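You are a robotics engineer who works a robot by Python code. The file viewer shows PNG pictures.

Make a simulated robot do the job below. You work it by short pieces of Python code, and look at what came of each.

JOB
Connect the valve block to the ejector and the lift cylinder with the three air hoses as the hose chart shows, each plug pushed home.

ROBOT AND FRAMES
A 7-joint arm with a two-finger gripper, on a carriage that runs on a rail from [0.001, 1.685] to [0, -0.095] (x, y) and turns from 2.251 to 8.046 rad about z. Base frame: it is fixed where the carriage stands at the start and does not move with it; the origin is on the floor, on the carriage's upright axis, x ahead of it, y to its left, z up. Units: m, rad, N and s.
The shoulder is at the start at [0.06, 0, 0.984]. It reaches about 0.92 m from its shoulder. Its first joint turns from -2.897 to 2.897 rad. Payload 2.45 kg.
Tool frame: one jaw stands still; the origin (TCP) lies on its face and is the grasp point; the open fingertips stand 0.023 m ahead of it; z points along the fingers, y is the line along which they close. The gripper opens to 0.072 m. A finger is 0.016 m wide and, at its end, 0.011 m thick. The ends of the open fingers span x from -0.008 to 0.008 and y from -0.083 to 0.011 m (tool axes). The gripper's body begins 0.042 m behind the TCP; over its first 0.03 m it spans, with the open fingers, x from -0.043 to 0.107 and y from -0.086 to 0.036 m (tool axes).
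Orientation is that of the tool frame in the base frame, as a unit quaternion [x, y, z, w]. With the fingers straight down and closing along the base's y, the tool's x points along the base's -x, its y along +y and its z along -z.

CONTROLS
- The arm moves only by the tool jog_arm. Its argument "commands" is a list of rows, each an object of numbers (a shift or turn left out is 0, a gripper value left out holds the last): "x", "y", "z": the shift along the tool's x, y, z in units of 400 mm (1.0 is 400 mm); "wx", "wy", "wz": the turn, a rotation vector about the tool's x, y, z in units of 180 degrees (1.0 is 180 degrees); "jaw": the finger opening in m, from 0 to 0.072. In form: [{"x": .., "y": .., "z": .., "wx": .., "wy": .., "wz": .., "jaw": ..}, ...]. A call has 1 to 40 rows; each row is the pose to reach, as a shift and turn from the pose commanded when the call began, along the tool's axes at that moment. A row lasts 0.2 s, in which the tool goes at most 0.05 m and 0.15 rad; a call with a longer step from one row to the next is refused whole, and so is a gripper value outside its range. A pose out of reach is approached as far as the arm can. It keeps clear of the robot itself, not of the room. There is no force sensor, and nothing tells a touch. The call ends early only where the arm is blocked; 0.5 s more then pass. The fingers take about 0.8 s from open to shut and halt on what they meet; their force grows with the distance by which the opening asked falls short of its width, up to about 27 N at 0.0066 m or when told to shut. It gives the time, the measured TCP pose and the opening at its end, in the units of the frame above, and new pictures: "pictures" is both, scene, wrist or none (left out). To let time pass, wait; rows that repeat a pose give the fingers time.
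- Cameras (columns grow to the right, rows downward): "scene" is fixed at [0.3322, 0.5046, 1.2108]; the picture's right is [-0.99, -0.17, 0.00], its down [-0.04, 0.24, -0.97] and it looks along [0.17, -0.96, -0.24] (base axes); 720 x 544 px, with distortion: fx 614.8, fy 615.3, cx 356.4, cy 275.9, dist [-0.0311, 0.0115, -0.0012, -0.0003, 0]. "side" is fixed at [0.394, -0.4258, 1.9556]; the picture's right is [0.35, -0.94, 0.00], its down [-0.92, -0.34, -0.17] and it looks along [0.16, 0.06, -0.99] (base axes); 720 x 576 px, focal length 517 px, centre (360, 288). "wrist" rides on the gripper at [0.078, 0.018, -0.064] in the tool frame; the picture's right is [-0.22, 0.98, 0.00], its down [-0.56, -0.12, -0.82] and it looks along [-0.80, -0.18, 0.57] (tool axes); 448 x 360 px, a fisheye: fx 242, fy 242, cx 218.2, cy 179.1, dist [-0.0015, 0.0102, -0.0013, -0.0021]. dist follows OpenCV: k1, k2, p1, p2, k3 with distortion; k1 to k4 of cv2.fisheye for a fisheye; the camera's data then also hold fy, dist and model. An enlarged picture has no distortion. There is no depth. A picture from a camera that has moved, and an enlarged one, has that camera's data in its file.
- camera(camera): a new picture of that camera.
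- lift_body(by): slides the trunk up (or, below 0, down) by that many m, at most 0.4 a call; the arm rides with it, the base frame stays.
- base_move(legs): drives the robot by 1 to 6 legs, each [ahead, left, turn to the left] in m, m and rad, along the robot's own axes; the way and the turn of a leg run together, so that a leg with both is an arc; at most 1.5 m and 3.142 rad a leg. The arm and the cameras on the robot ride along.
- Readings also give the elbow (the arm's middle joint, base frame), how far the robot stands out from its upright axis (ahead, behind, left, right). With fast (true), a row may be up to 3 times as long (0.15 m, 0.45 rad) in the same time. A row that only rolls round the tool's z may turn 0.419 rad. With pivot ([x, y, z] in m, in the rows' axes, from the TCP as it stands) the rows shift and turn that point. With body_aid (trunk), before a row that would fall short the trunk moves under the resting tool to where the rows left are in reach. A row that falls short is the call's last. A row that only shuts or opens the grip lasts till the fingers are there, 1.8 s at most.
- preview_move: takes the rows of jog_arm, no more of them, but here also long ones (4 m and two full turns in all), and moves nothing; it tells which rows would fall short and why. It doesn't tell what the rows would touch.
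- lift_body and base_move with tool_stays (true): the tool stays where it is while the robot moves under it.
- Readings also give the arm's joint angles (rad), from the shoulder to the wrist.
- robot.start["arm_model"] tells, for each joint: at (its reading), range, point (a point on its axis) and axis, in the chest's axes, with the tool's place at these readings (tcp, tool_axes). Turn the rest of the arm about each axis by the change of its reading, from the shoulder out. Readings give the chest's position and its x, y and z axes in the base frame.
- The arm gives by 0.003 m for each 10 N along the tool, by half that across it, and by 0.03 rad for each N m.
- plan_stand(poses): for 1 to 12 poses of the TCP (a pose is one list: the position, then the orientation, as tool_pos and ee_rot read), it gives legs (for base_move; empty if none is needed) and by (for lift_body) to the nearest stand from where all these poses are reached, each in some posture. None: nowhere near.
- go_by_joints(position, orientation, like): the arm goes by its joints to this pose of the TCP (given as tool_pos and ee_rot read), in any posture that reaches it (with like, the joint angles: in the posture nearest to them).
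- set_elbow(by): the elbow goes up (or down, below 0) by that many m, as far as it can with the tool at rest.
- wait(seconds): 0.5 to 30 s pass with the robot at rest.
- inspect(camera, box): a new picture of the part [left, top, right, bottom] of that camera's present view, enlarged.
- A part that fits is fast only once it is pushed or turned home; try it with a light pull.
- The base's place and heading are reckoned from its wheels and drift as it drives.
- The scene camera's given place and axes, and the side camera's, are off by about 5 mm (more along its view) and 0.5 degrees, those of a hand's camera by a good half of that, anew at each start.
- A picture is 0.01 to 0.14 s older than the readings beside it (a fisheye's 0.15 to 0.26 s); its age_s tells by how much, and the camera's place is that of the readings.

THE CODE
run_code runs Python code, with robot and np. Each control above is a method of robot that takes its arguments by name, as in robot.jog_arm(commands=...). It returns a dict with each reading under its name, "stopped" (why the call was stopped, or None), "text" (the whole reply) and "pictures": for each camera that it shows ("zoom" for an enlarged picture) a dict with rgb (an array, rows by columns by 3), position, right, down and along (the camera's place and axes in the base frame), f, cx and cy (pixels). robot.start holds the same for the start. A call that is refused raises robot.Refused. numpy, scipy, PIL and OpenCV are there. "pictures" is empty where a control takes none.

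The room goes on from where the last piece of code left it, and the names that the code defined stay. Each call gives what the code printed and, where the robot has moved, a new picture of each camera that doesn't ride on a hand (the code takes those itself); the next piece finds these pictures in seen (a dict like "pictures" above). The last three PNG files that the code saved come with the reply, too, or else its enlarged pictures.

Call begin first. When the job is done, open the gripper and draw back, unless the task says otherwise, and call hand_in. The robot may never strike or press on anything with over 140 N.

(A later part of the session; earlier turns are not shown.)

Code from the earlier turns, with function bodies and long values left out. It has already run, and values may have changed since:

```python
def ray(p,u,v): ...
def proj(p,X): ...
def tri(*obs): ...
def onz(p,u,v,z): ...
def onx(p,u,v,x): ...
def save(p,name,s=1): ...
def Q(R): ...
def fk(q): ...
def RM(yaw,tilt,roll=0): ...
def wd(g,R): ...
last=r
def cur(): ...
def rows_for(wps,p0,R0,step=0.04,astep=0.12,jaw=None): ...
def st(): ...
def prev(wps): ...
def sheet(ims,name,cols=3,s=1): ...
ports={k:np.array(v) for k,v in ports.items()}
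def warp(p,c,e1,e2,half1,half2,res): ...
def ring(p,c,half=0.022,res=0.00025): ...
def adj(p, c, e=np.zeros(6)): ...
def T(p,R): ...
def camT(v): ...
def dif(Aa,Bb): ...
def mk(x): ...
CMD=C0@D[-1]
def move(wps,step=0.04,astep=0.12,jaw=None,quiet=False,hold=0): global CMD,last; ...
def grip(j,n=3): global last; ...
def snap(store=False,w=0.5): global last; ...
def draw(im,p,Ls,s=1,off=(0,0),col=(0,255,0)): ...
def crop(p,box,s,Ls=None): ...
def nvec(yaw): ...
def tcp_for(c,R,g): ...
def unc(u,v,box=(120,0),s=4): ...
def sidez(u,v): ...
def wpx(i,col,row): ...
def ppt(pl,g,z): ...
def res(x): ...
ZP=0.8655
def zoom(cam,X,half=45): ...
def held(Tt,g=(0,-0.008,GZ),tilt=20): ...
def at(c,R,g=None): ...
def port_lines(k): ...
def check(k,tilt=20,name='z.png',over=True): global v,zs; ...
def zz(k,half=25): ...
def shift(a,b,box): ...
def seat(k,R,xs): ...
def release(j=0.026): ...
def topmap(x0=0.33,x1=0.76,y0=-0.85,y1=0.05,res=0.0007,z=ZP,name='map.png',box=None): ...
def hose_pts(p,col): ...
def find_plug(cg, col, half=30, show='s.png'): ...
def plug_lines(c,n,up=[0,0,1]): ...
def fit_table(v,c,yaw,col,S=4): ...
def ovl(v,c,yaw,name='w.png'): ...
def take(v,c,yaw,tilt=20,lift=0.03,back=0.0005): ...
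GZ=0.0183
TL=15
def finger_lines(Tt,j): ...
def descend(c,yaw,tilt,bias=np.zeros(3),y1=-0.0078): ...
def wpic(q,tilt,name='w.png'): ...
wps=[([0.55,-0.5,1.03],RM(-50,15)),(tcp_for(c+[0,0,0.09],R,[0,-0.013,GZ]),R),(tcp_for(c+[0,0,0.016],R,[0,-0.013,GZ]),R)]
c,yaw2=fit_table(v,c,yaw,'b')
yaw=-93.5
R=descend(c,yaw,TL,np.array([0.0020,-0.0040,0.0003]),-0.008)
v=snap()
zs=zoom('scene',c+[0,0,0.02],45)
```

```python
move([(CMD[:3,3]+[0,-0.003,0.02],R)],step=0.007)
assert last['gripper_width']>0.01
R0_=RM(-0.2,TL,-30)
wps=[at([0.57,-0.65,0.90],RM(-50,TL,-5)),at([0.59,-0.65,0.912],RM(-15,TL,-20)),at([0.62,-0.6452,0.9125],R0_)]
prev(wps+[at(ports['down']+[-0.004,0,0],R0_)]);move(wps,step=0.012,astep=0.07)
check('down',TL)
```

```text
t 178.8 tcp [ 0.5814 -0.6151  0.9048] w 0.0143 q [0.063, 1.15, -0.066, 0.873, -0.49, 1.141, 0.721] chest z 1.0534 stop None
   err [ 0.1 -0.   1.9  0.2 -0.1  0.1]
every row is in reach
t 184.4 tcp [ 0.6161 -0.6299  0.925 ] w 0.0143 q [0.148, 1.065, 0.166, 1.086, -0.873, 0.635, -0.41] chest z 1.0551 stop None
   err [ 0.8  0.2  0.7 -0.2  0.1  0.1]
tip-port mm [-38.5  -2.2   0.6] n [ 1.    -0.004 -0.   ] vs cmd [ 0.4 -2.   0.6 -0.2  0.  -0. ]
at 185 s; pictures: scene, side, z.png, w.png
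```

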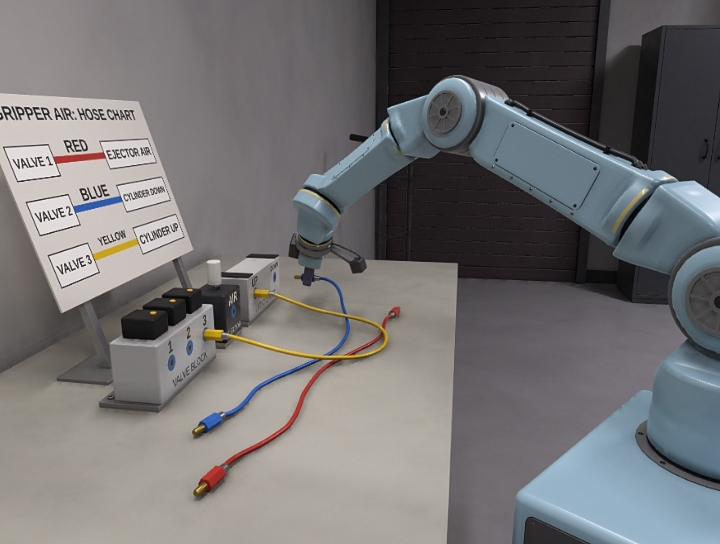

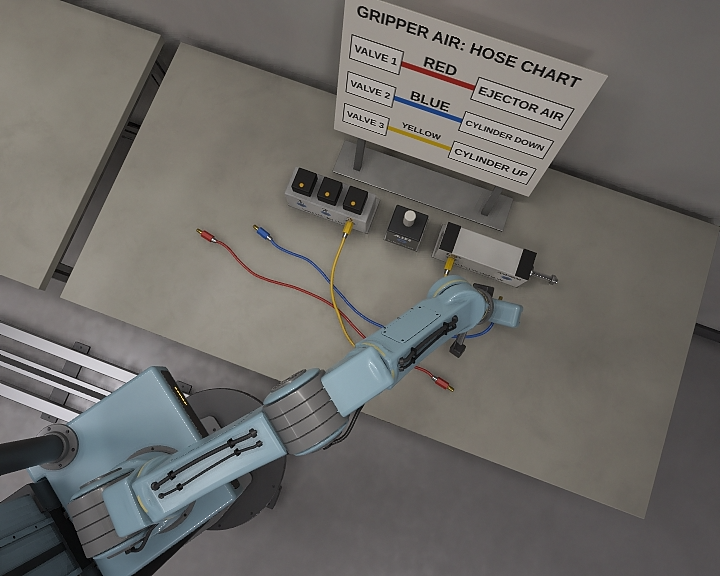

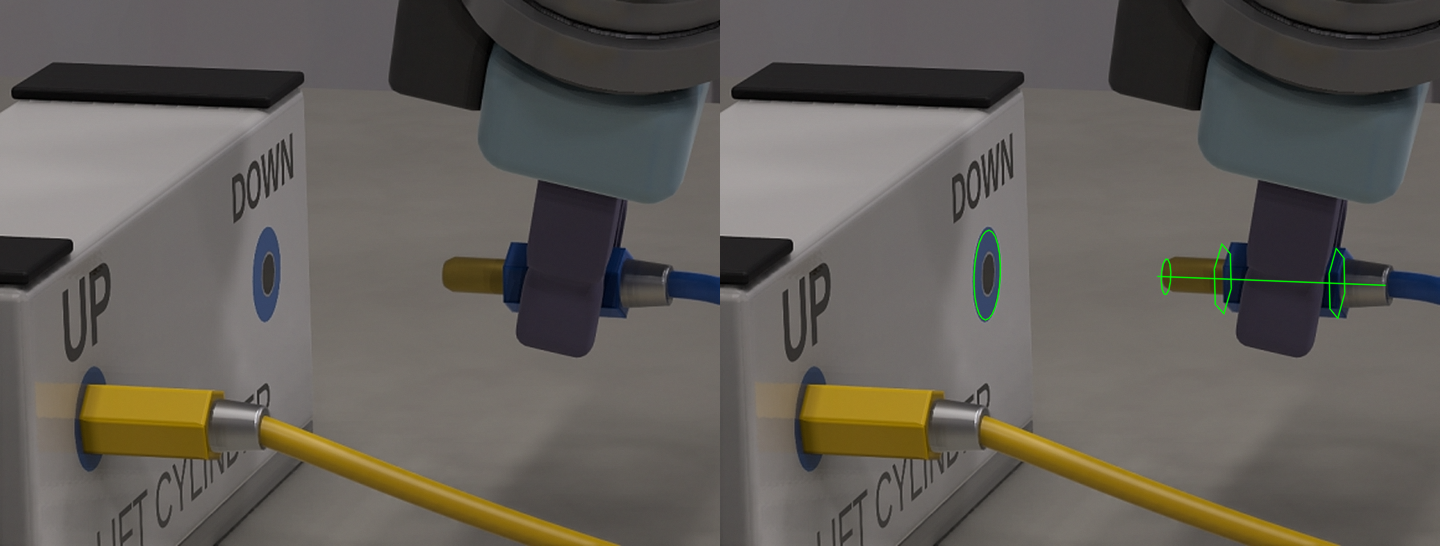

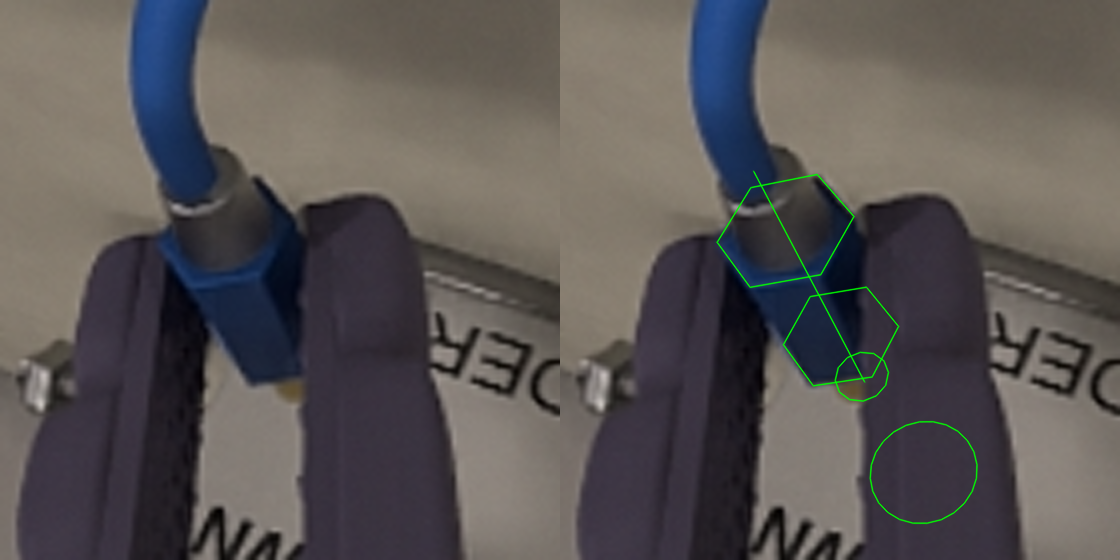

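```python
for d in ([-0.04,-0.02,0.008],[-0.04,0.025,-0.008]):
    move([at(ports['down']+d,R0_)],step=0.01,quiet=True)
    q=snap();o,_=ring(q,ports['down'],half=0.018)
    print(d,dif(q['T'],CMD).round(1),None if o is None else ((o[2]-ports['down'])*1000).round(1))
off=np.array([0,0.0005,-0.0009])
move([at(ports['down']+off+[-0.043,0,0],R0_),at(ports['down']+off+[-0.033,0,0],R0_)],step=0.008)
check('down',TL)
```

```text
[-0.04, -0.02, 0.008] [-0.7 -0.9  0.5 -0.2  0.   0. ] None
[-0.04, 0.025, -0.008] [ 0.3  0.6  0.3 -0.2  0.  -0. ] None
t 190.4 tcp [ 0.6501 -0.63    0.9245] w 0.0143 q [0.112, 1.15, 0.182, 0.894, -0.855, 0.756, -0.504] chest z 1.0551 stop None
   err [ 0.9 -0.4  1.2 -0.2  0.1  0.1]
tip-port mm [-4.8 -1.2  0.4] n [ 1.    -0.006 -0.002] vs cmd [ 0.3 -1.5  1.3 -0.3  0.1 -0.1]
at 191 s; pictures: scene, side, z.png, w.png
```

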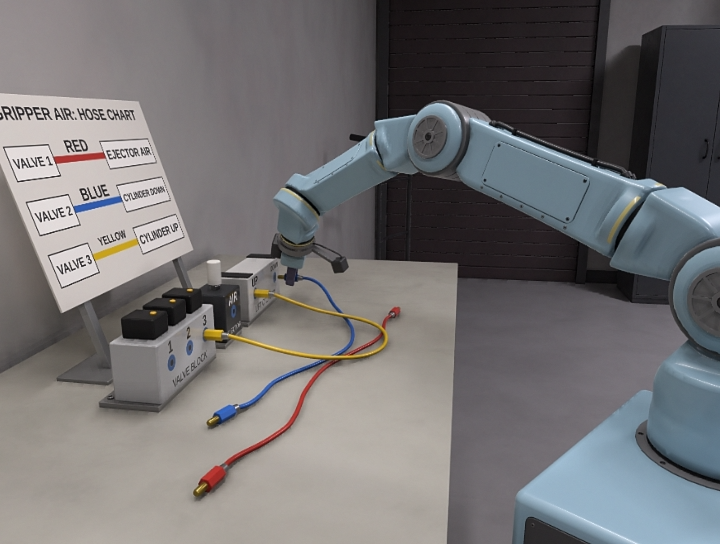

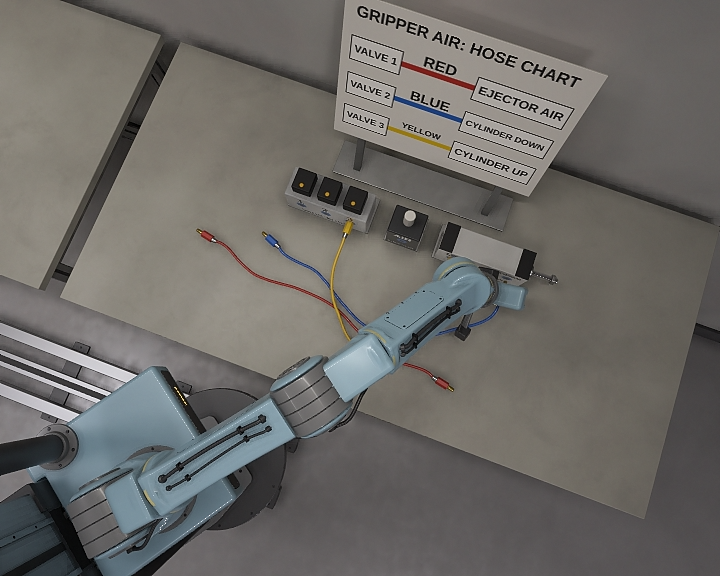

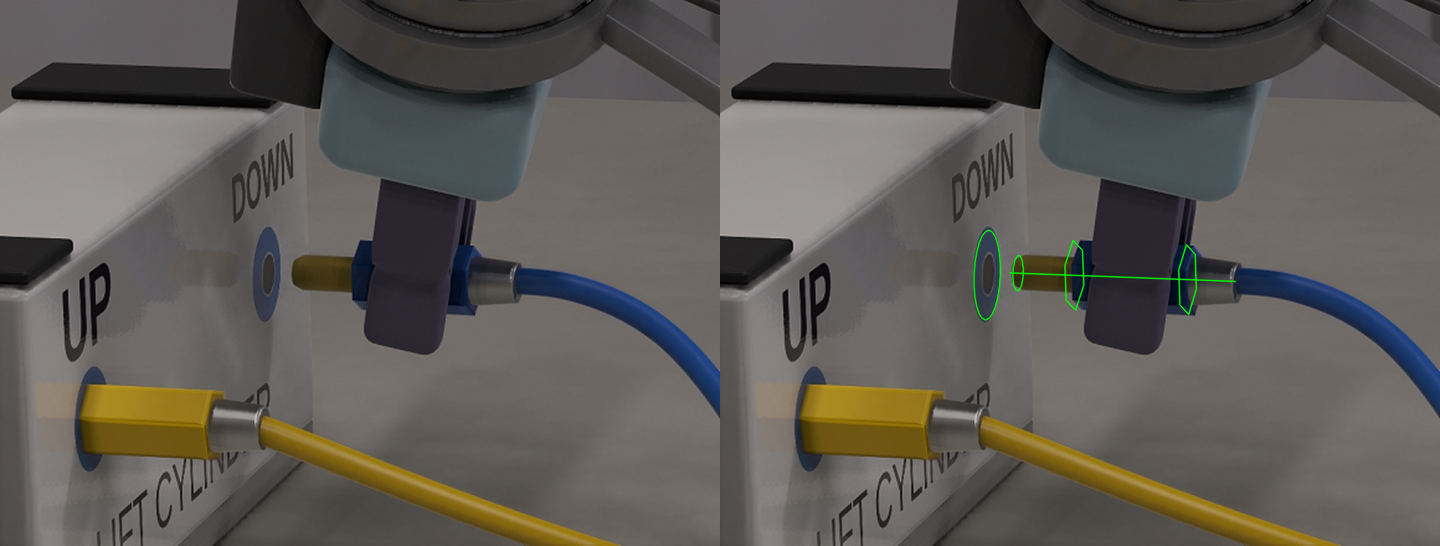

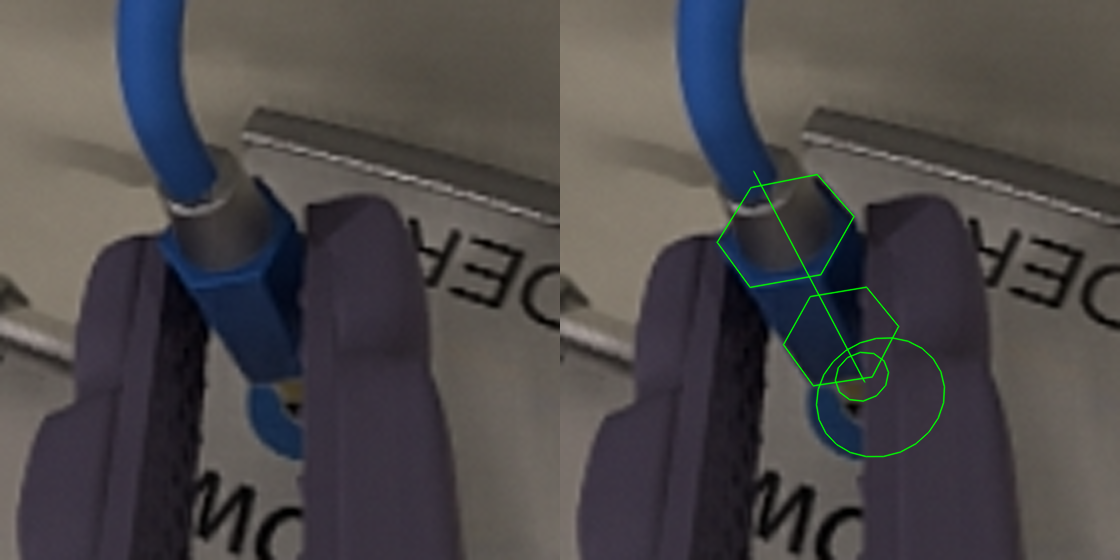

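```python
off=np.array([0,0.0009,-0.0015])
move([at(ports['down']+off+[-0.031,0,0],R0_),at(ports['down']+off+[-0.020,0,0],R0_)],step=0.002)
check('down',TL)
```

```text
t 192.7 tcp [ 0.6607 -0.6298  0.9243] w 0.0143 q [0.094, 1.19, 0.185, 0.806, -0.853, 0.81, -0.545] chest z 1.0551 stop None
   err [-1.5 -0.6  1.6 -0.1  0.1 -0.2]
tip-port mm [ 6.7 -1.2 -0.3] n [ 1.    -0.007 -0.003] vs cmd [-1.2 -1.8  1.2 -0.2  0.2 -0.2]
at 193 s; pictures: scene, side, z.png, w.png
```

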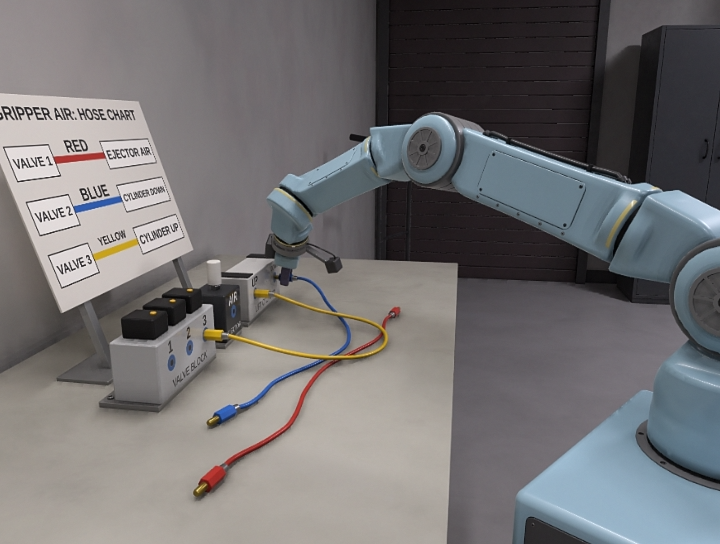

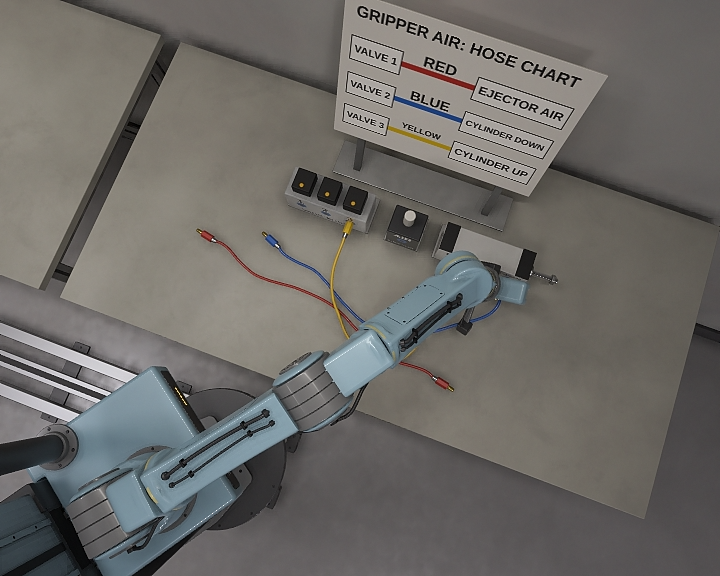

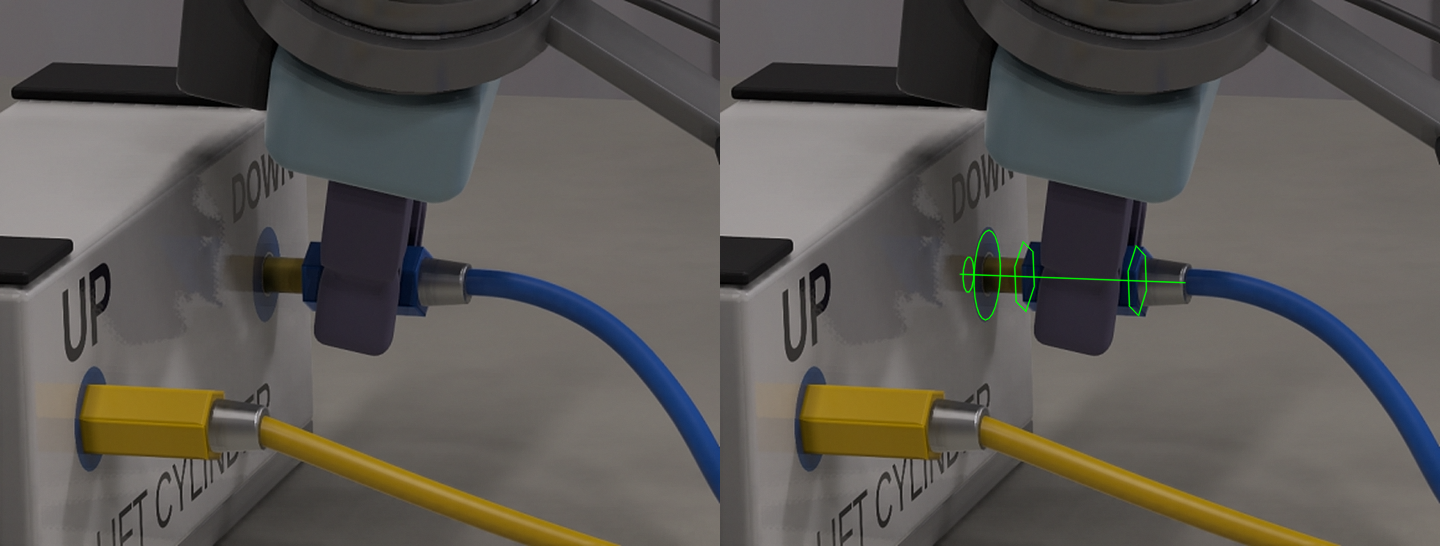

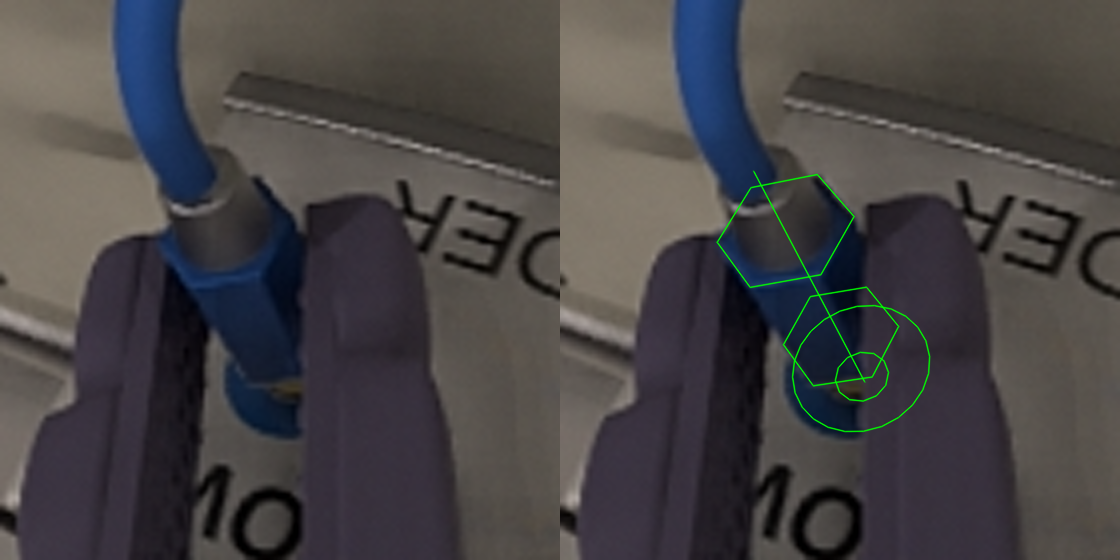

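```python
o=seat('down',R0_,[-0.011,-0.007,-0.005,-0.0035,-0.0135,-0.006,-0.0105])
sheet([q['rgb'] for q in (o[3],o[-1])],'z.png',2)
```

```text
cmd x -0.011 give mm [-3.5 -2.2  0.1] plug moved in mm 0.0 down 0.0 1.0 jaw 0.0143
cmd x -0.007 give mm [-3.1 -1.4  1.1] plug moved in mm 4.08 down -0.14 0.99 jaw 0.0143
cmd x -0.005 give mm [-6.  -1.3  0.5] plug moved in mm 4.08 down -0.28 0.99 jaw 0.0143
cmd x -0.0035 give mm [-7.  -1.3  0.3] plug moved in mm 4.08 down -0.28 0.99 jaw 0.0143
cmd x -0.0135 give mm [ 2.4 -2.1 -1.1] plug moved in mm 3.8 down 0.28 0.99 jaw 0.0143
cmd x -0.006 give mm [-5.1 -0.6  0.2] plug moved in mm 4.08 down 0.0 0.99 jaw 0.0143
cmd x -0.0105 give mm [-0.2 -1.6  0.7] plug moved in mm 3.94 down 0.14 0.99 jaw 0.0143
at 204 s; pictures: scene, side, z.png
```

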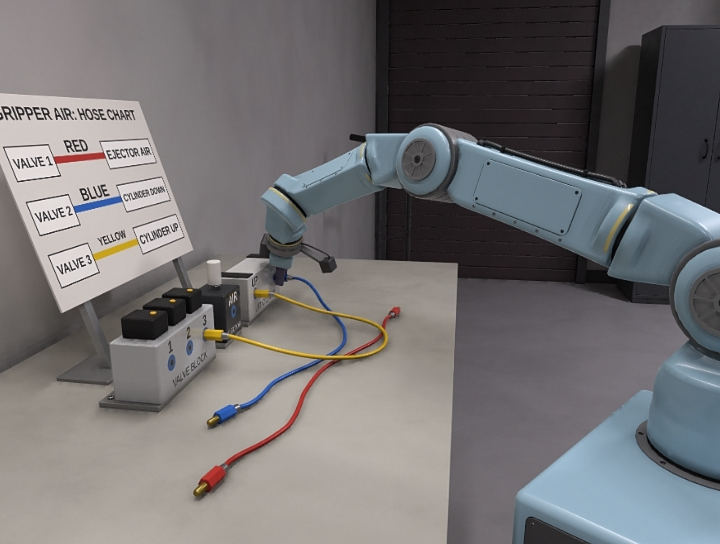

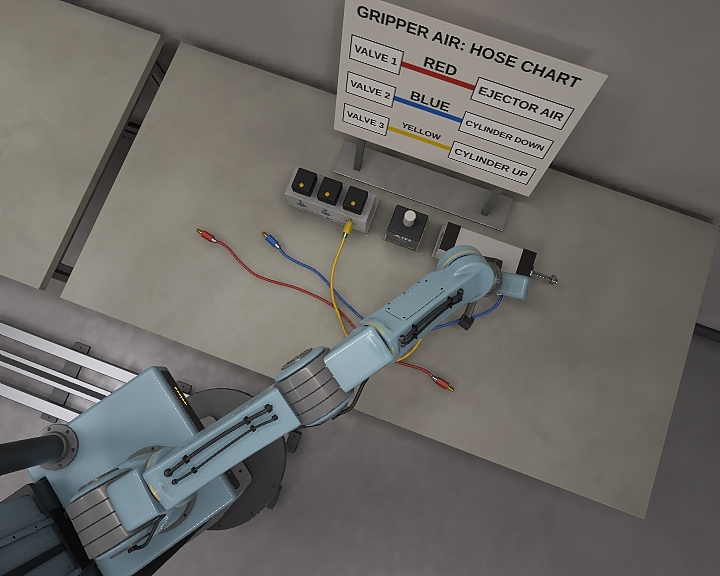

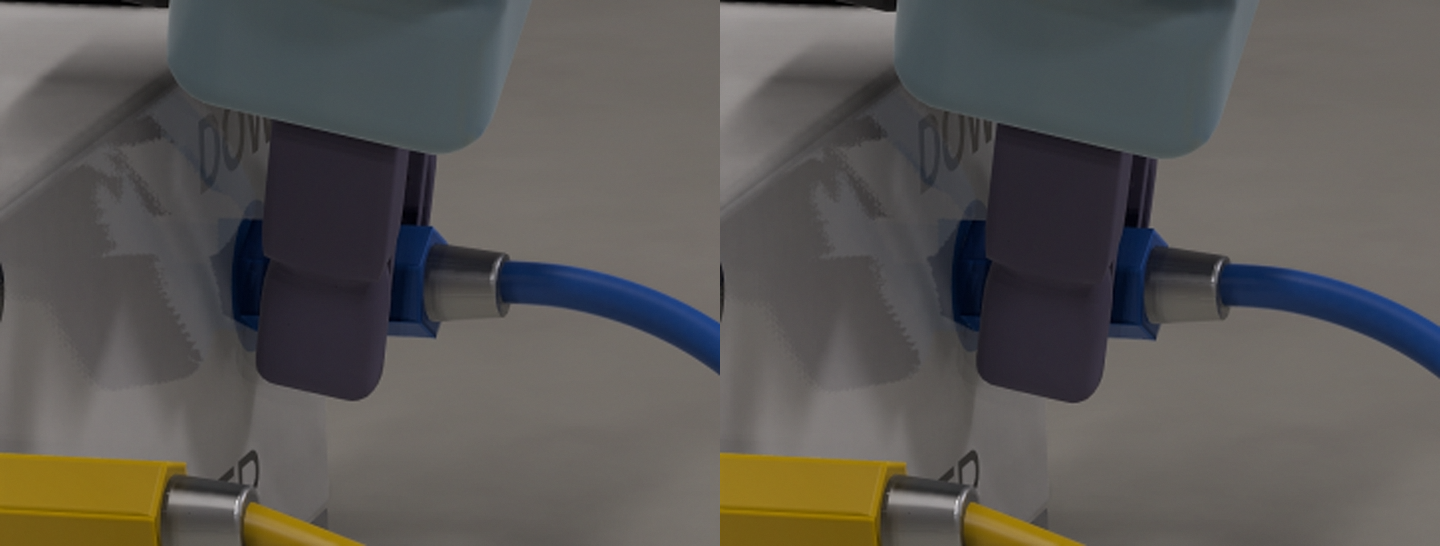

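```python
release()
move([([0.56,-0.52,1.03],RM(0,15,-10)),([0.40,-0.30,1.12],RM(20,10)),([0.42,0.10,1.12],RM(60,10))])
sheet([zz('down')['rgb'],zz('up')['rgb']],'z.png',2)
topmap()
```

```text
jaw 0.0257 None
t 207.0 tcp [ 0.6497 -0.6006  0.9631] w 0.0257 q [0.073, 1.044, 0.155, 1.002, -0.85, 0.766, -0.461] chest z 1.0549 stop None
   err [ 0.8  0.9  0.5 -0.3  0.1 -0.3]
t 212.4 tcp [0.4216 0.0983 1.1221] w 0.0257 q [-0.25, 0.333, 1.066, 1.953, -0.567, 1.026, -0.487] chest z 1.0537 stop None
   err [ 1.6 -1.7  2.1  0.   0.1  0.1]
at 212 s; pictures: scene, side, z.png, map.png
```

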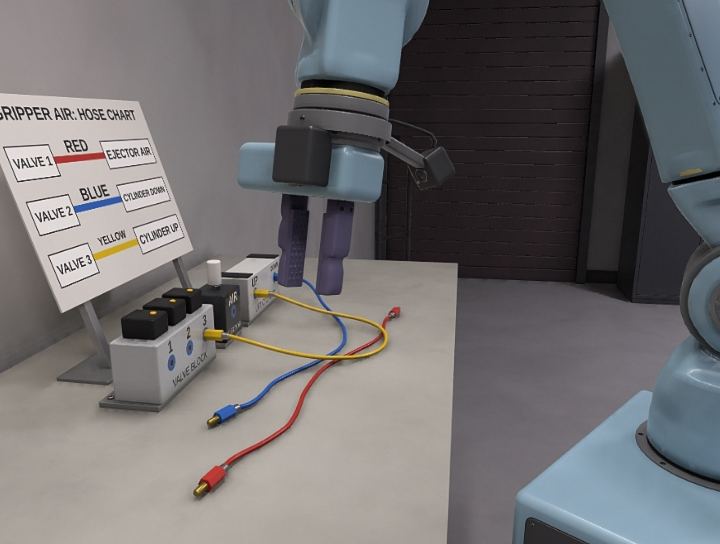

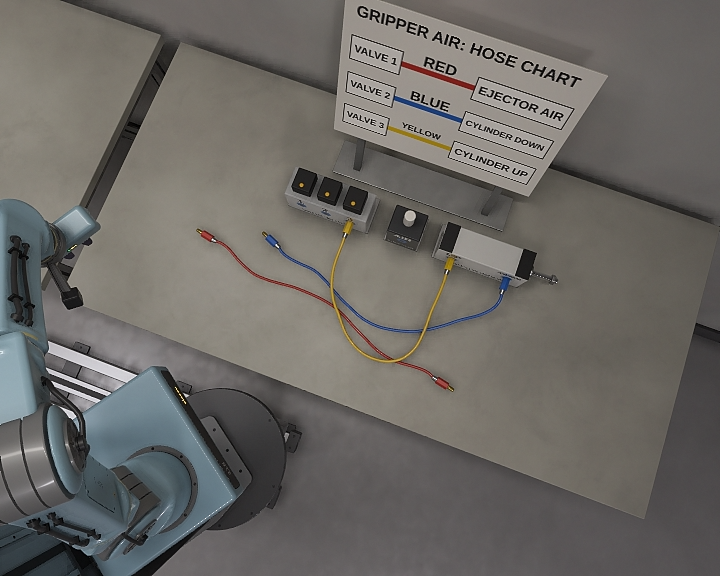

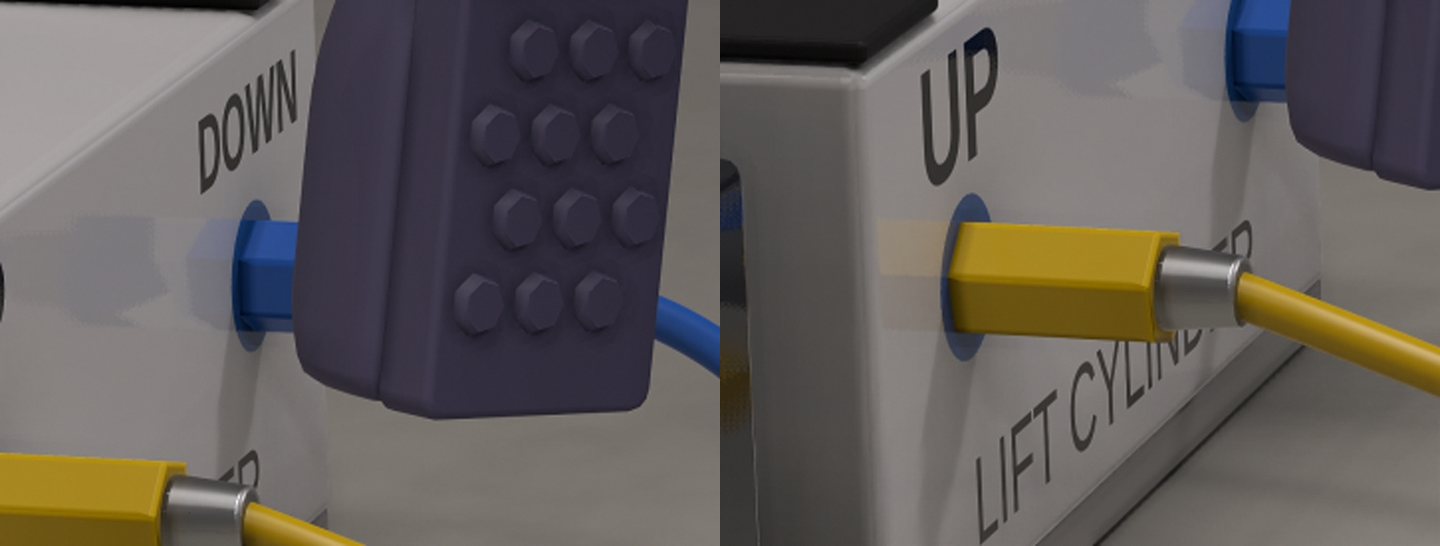

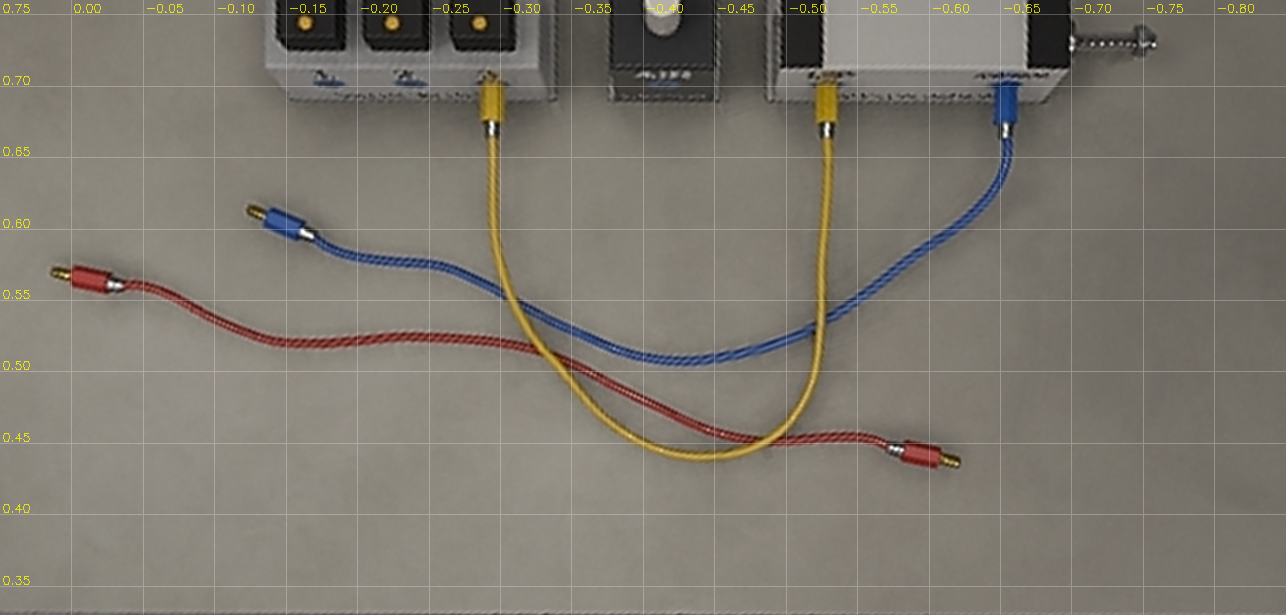

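```python
Rh=RM(89,0);h0=np.array([0.5235,-0.255,0.8826])
p=h0+Rh[:,1]*0.010
move([([0.50,-0.15,1.03],RM(85,5)),(p+[0,0,0.04],Rh)],step=0.03)
v=snap();save(warp(v,[0.52,-0.27,0.8616],[0,-1,0],[-1,0,0],0.06,0.06,0.0002),'m.png')
move([(p,Rh),(h0+Rh[:,1]*0.004,Rh)],step=0.008)
grip(0.008,2);grip(0.001,3)
v=snap();save(v,'w.png',1.5)
if last['gripper_width']>0.003:
    move([(CMD[:3,3]+[-0.003,0,0.003],Rh),(np.array([0.45,-0.25,0.8856]),RM(95,0))],step=0.008)
```

```text
t 216.1 tcp [ 0.5135 -0.2566  0.9229] w 0.0257 q [0.216, 0.796, 0.78, 1.922, -1.044, 0.897, -1.361] chest z 1.0532 stop None
   err [-0.  -1.8  0.3  0.1 -0.1  0. ]
t 218.2 tcp [ 0.5174 -0.255   0.8838] w 0.0257 q [0.166, 0.864, 0.716, 1.918, -1.093, 0.822, -1.281] chest z 1.0532 stop None
   err [-2.1 -0.1  1.2 -0.1 -0.1  0. ]
jaw 0.0072 None
jaw 0.0051 None
t 223.7 tcp [ 0.449  -0.2501  0.8867] w 0.0051 q [0.239, 0.761, 0.71, 2.161, -1.141, 0.668, -1.234] chest z 1.0532 stop None
   err [-1.  -0.1  1.1  0.1 -0.2  0.1]
at 224 s; pictures: scene, side, m.png, w.png
```

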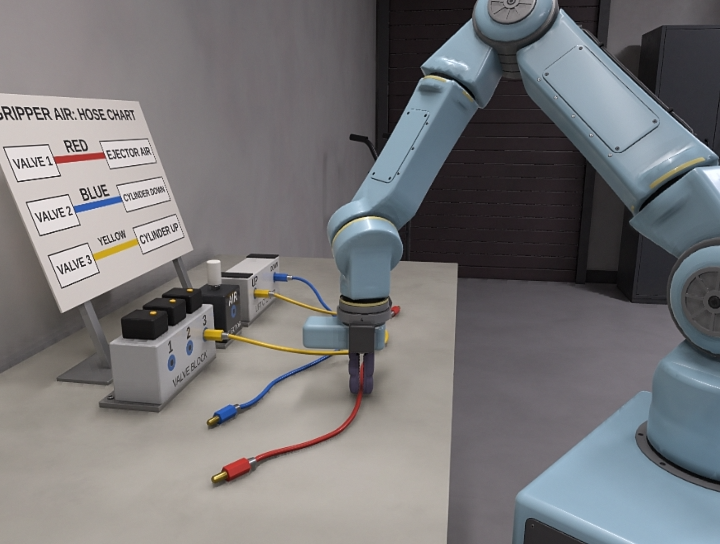

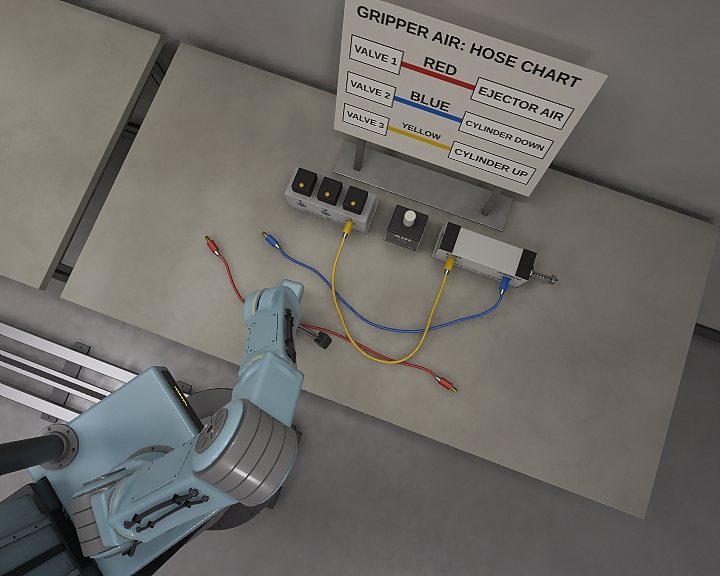

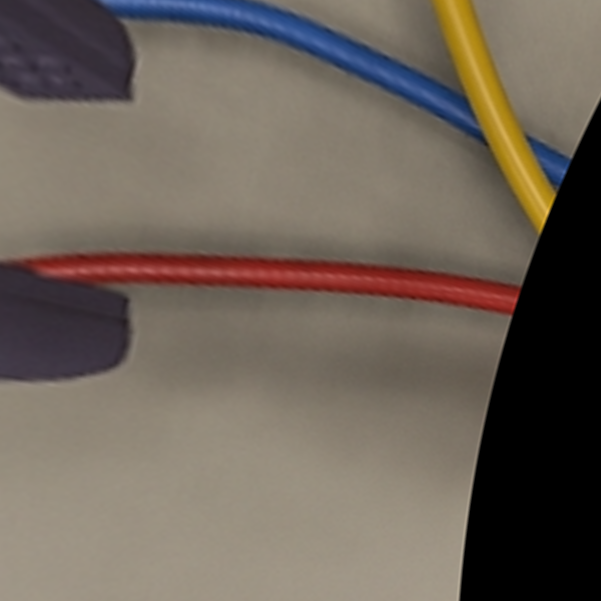

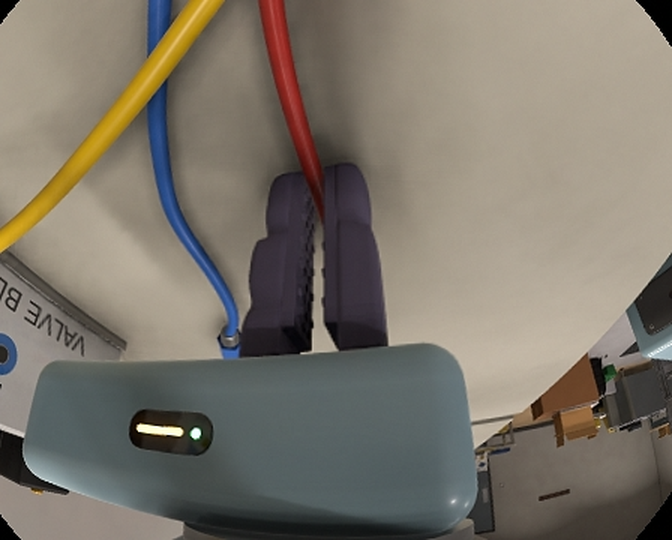

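```python
move([(np.array([0.39,-0.245,0.8856]),RM(84,0))],step=0.008)
topmap()
```

```text
t 225.7 tcp [ 0.3897 -0.2449  0.8859] w 0.0051 q [0.244, 0.675, 0.639, 2.349, -1.203, 0.508, -0.89] chest z 1.0554 stop None
   err [-0.3  0.1  0.3 -0.1  0.1  0.2]
at 226 s; pictures: scene, side, map.png
```

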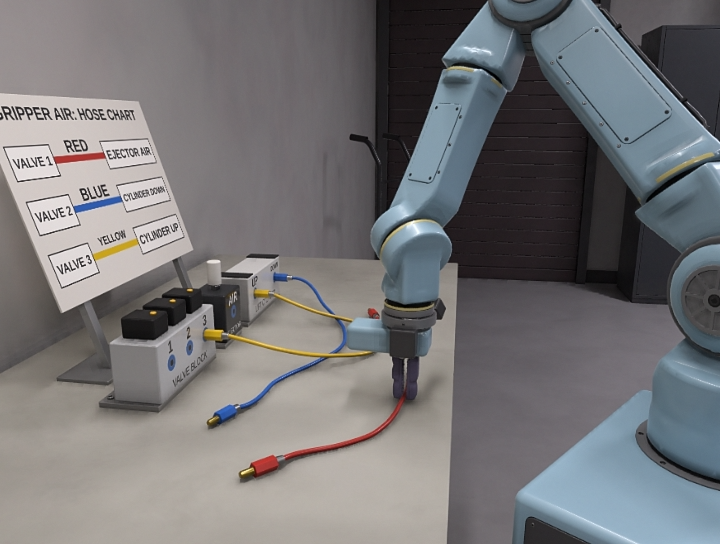

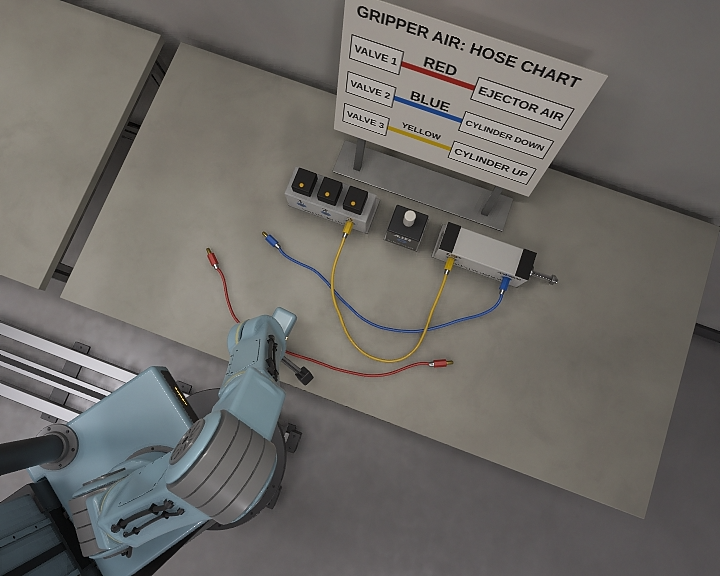

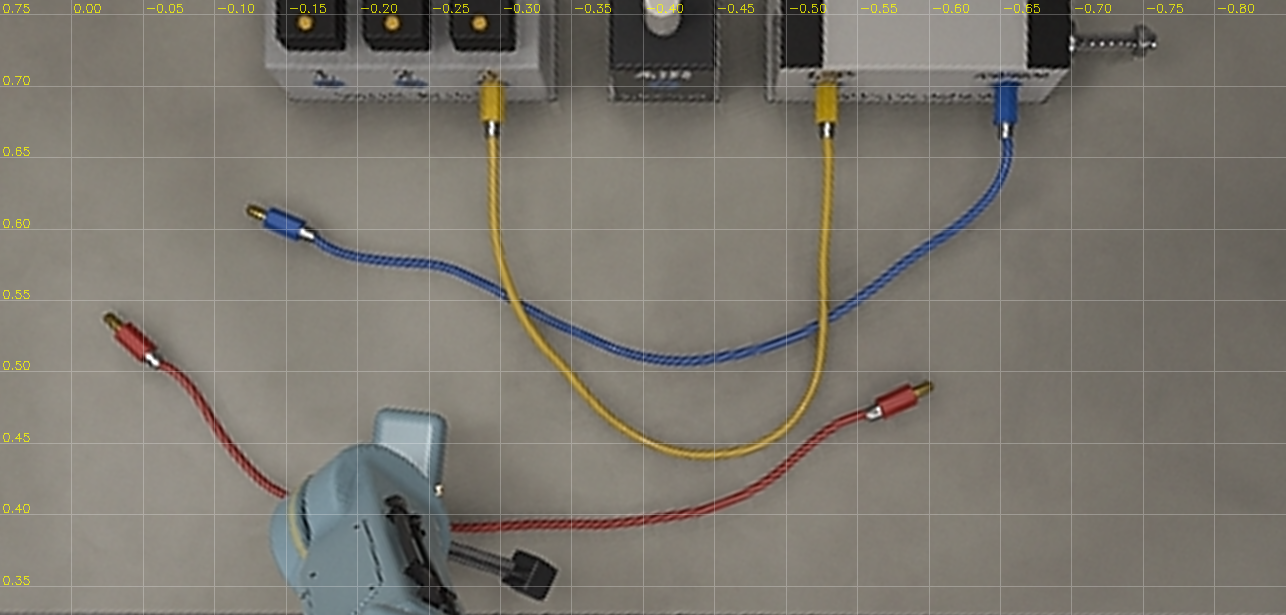

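```python
grip(0.012,2);grip(0.03,2)
move([(CMD[:3,3]+[-0.005,0,0.01],None),(CMD[:3,3]+[-0.005,0,0.12],None)],step=0.02)
c,yaw,p=find_plug([0.604,-0.148,ZP],'b')
if yaw<0: yaw+=180
c=c+[0,-0.0008,0]
R=RM(yaw,TL)
wps=[(tcp_for(c+[-0.02,0,0.13],R,[0,-0.013,GZ]),R),(tcp_for(c+[0,0,0.06],R,[0,-0.015,GZ]),R),(tcp_for(c+[0,0,0.016],R,[0,-0.013,GZ]),R)]
prev(wps);move(wps,step=0.03)
v=snap();print(dif(v['T'],CMD));c,yaw2=fit_table(v,c,yaw,'b');ovl(v,c,yaw2);print(yaw,yaw2)
print('plug in tool',(np.linalg.inv(v['T'])@np.r_[c,1])[:3]*1000)
zs=zoom('scene',c+[0,0,0.02],70);sheet([zs['rgb'],draw(zs['rgb'].copy(),zs,plug_lines(c,nvec(yaw))+finger_lines(v['T'],0.03))],'z.png',2)
```

```text
jaw 0.0118 None
jaw 0.0298 None
t 229.2 tcp [ 0.3853 -0.2476  1.0044] w 0.0298 q [0.569, 0.442, 1.019, 2.286, -0.813, 0.819, -1.4] chest z 1.0554 stop None
   err [ 0.3 -2.6 -1.2 -0.1  0.1  0.2]
side: centre [ 0.6034 -0.1488  0.8655] yaw -112.9 or 67.1 size 26.5 15.4
every row is in reach
t 231.9 tcp [ 0.5896 -0.1493  0.9   ] w 0.0298 q [0.031, 0.927, 0.78, 1.77, -0.805, 0.728, -0.976] chest z 1.0552 stop None
   err [-0.  -0.4  0.8  0.1  0.   0.1]
[-2.128  -0.3316  0.6175 -0.0744  0.0074  0.17  ]
fit along,left,yaw [ 0.28 -0.01  2.3 ] [ 0.6036 -0.1494  0.8655]
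67.12633323669434 69.42310280841612
plug in tool [  2.9413 -14.8362  34.7136]
at 232 s; pictures: scene, side, w.png, z.png
```

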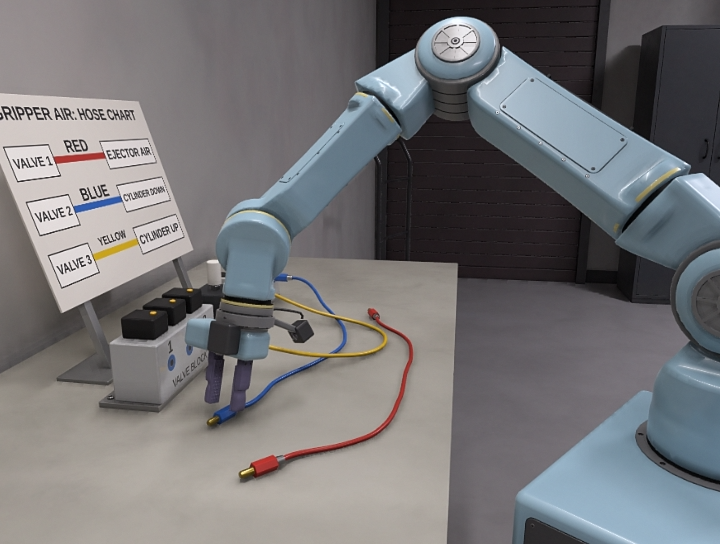

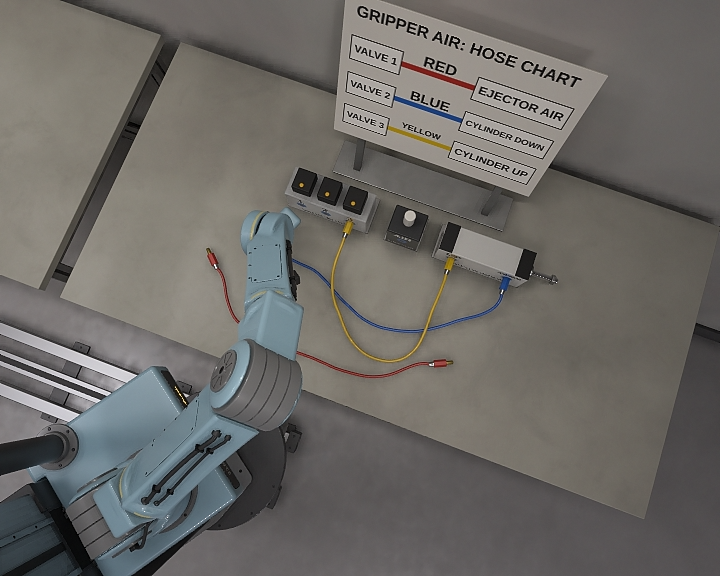

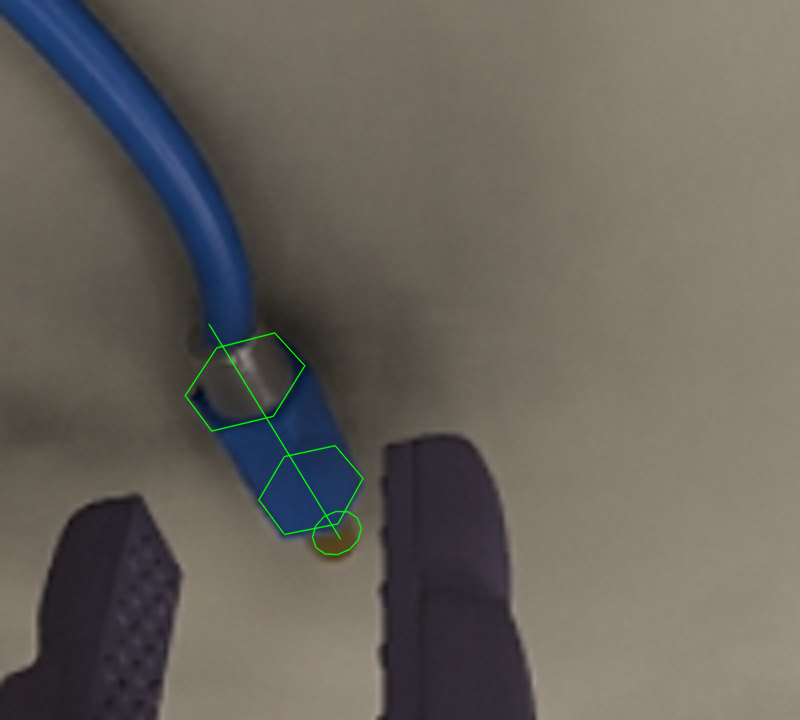

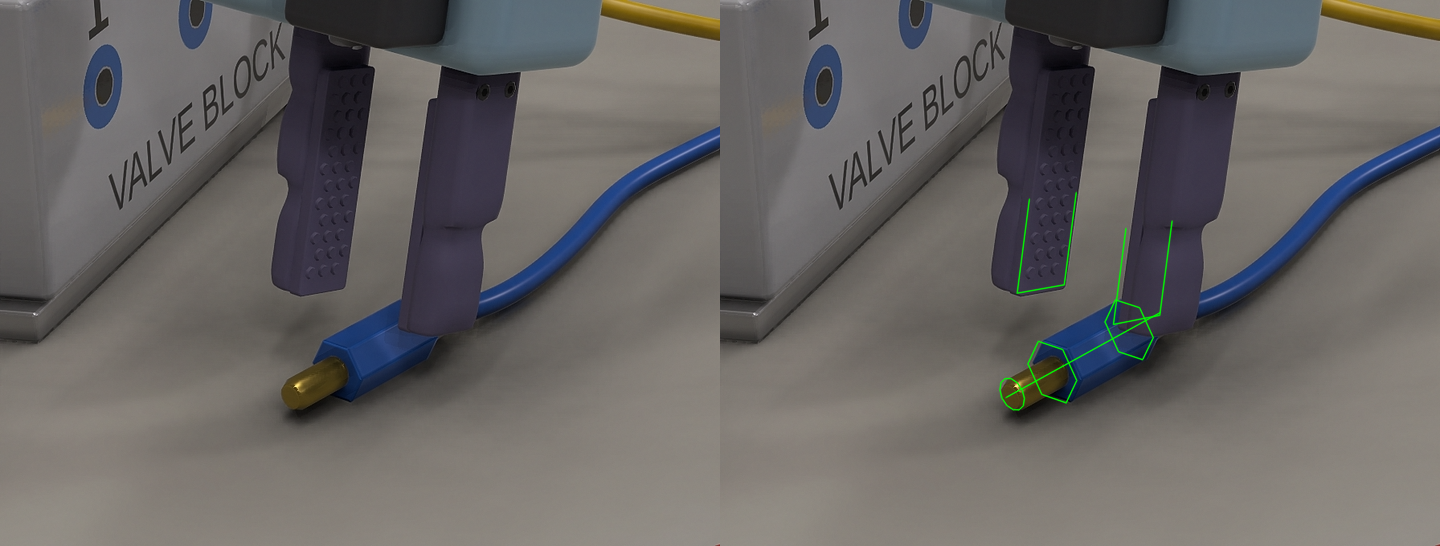

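```python
yaw=67.8
R=descend(c,yaw,TL,np.array([-0.0012,-0.0002,0.0002]),-0.008)
grip(0.018,2);grip(0.0,3)
v=snap();print(dif(v['T'],CMD));wpic(v,TL,'w0.png')
move([(CMD[:3,3]+[-0.002,0,0.02],R)],step=0.007)
assert last['gripper_width']>0.01
R0_=RM(-0.2,TL,0)
wps=[at([0.595,-0.17,0.905],RM(45,TL)),at([0.60,-0.215,0.912],RM(15,TL)),at([0.62,-0.2461,0.912],R0_)]
move(wps,step=0.012,astep=0.07)
check('v2',TL)
```

```text
t 233.8 tcp [ 0.5941 -0.1512  0.8843] w 0.0293 q [0.019, 0.962, 0.763, 1.744, -0.817, 0.717, -0.986] chest z 1.0552 stop None
   err [-1.5 -0.7  1.3 -0.   0.   0. ]
jaw 0.018 None
jaw 0.0143 None
[-1.725  -0.3114  1.79   -0.0485 -0.1478  0.0625]
t 237.4 tcp [ 0.5914 -0.1504  0.9023] w 0.0143 q [0.042, 0.937, 0.801, 1.752, -0.827, 0.756, -0.988] chest z 1.0551 stop None
   err [-2.2  0.1 -0.7 -0.   0.   0. ]
t 241.6 tcp [ 0.6157 -0.2385  0.9294] w 0.0143 q [-0.147, 0.75, 0.358, 1.742, -0.571, 0.527, 0.019] chest z 1.0551 stop None
   err [ 0.4  0.4 -0.4 -0.1 -0.1  0.2]
tip-port mm [-41.9  -0.2   0.2] n [ 1.    -0.001  0.003] vs cmd [-1.5 -0.   0.  -0.1 -0.1  0.1]
  ring v1 [ 0.   0.1 -0.2]
  ring air [ 0.  -1.4 -0.2]
at 242 s; pictures: scene, side, w0.png, z.png, w.png
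```

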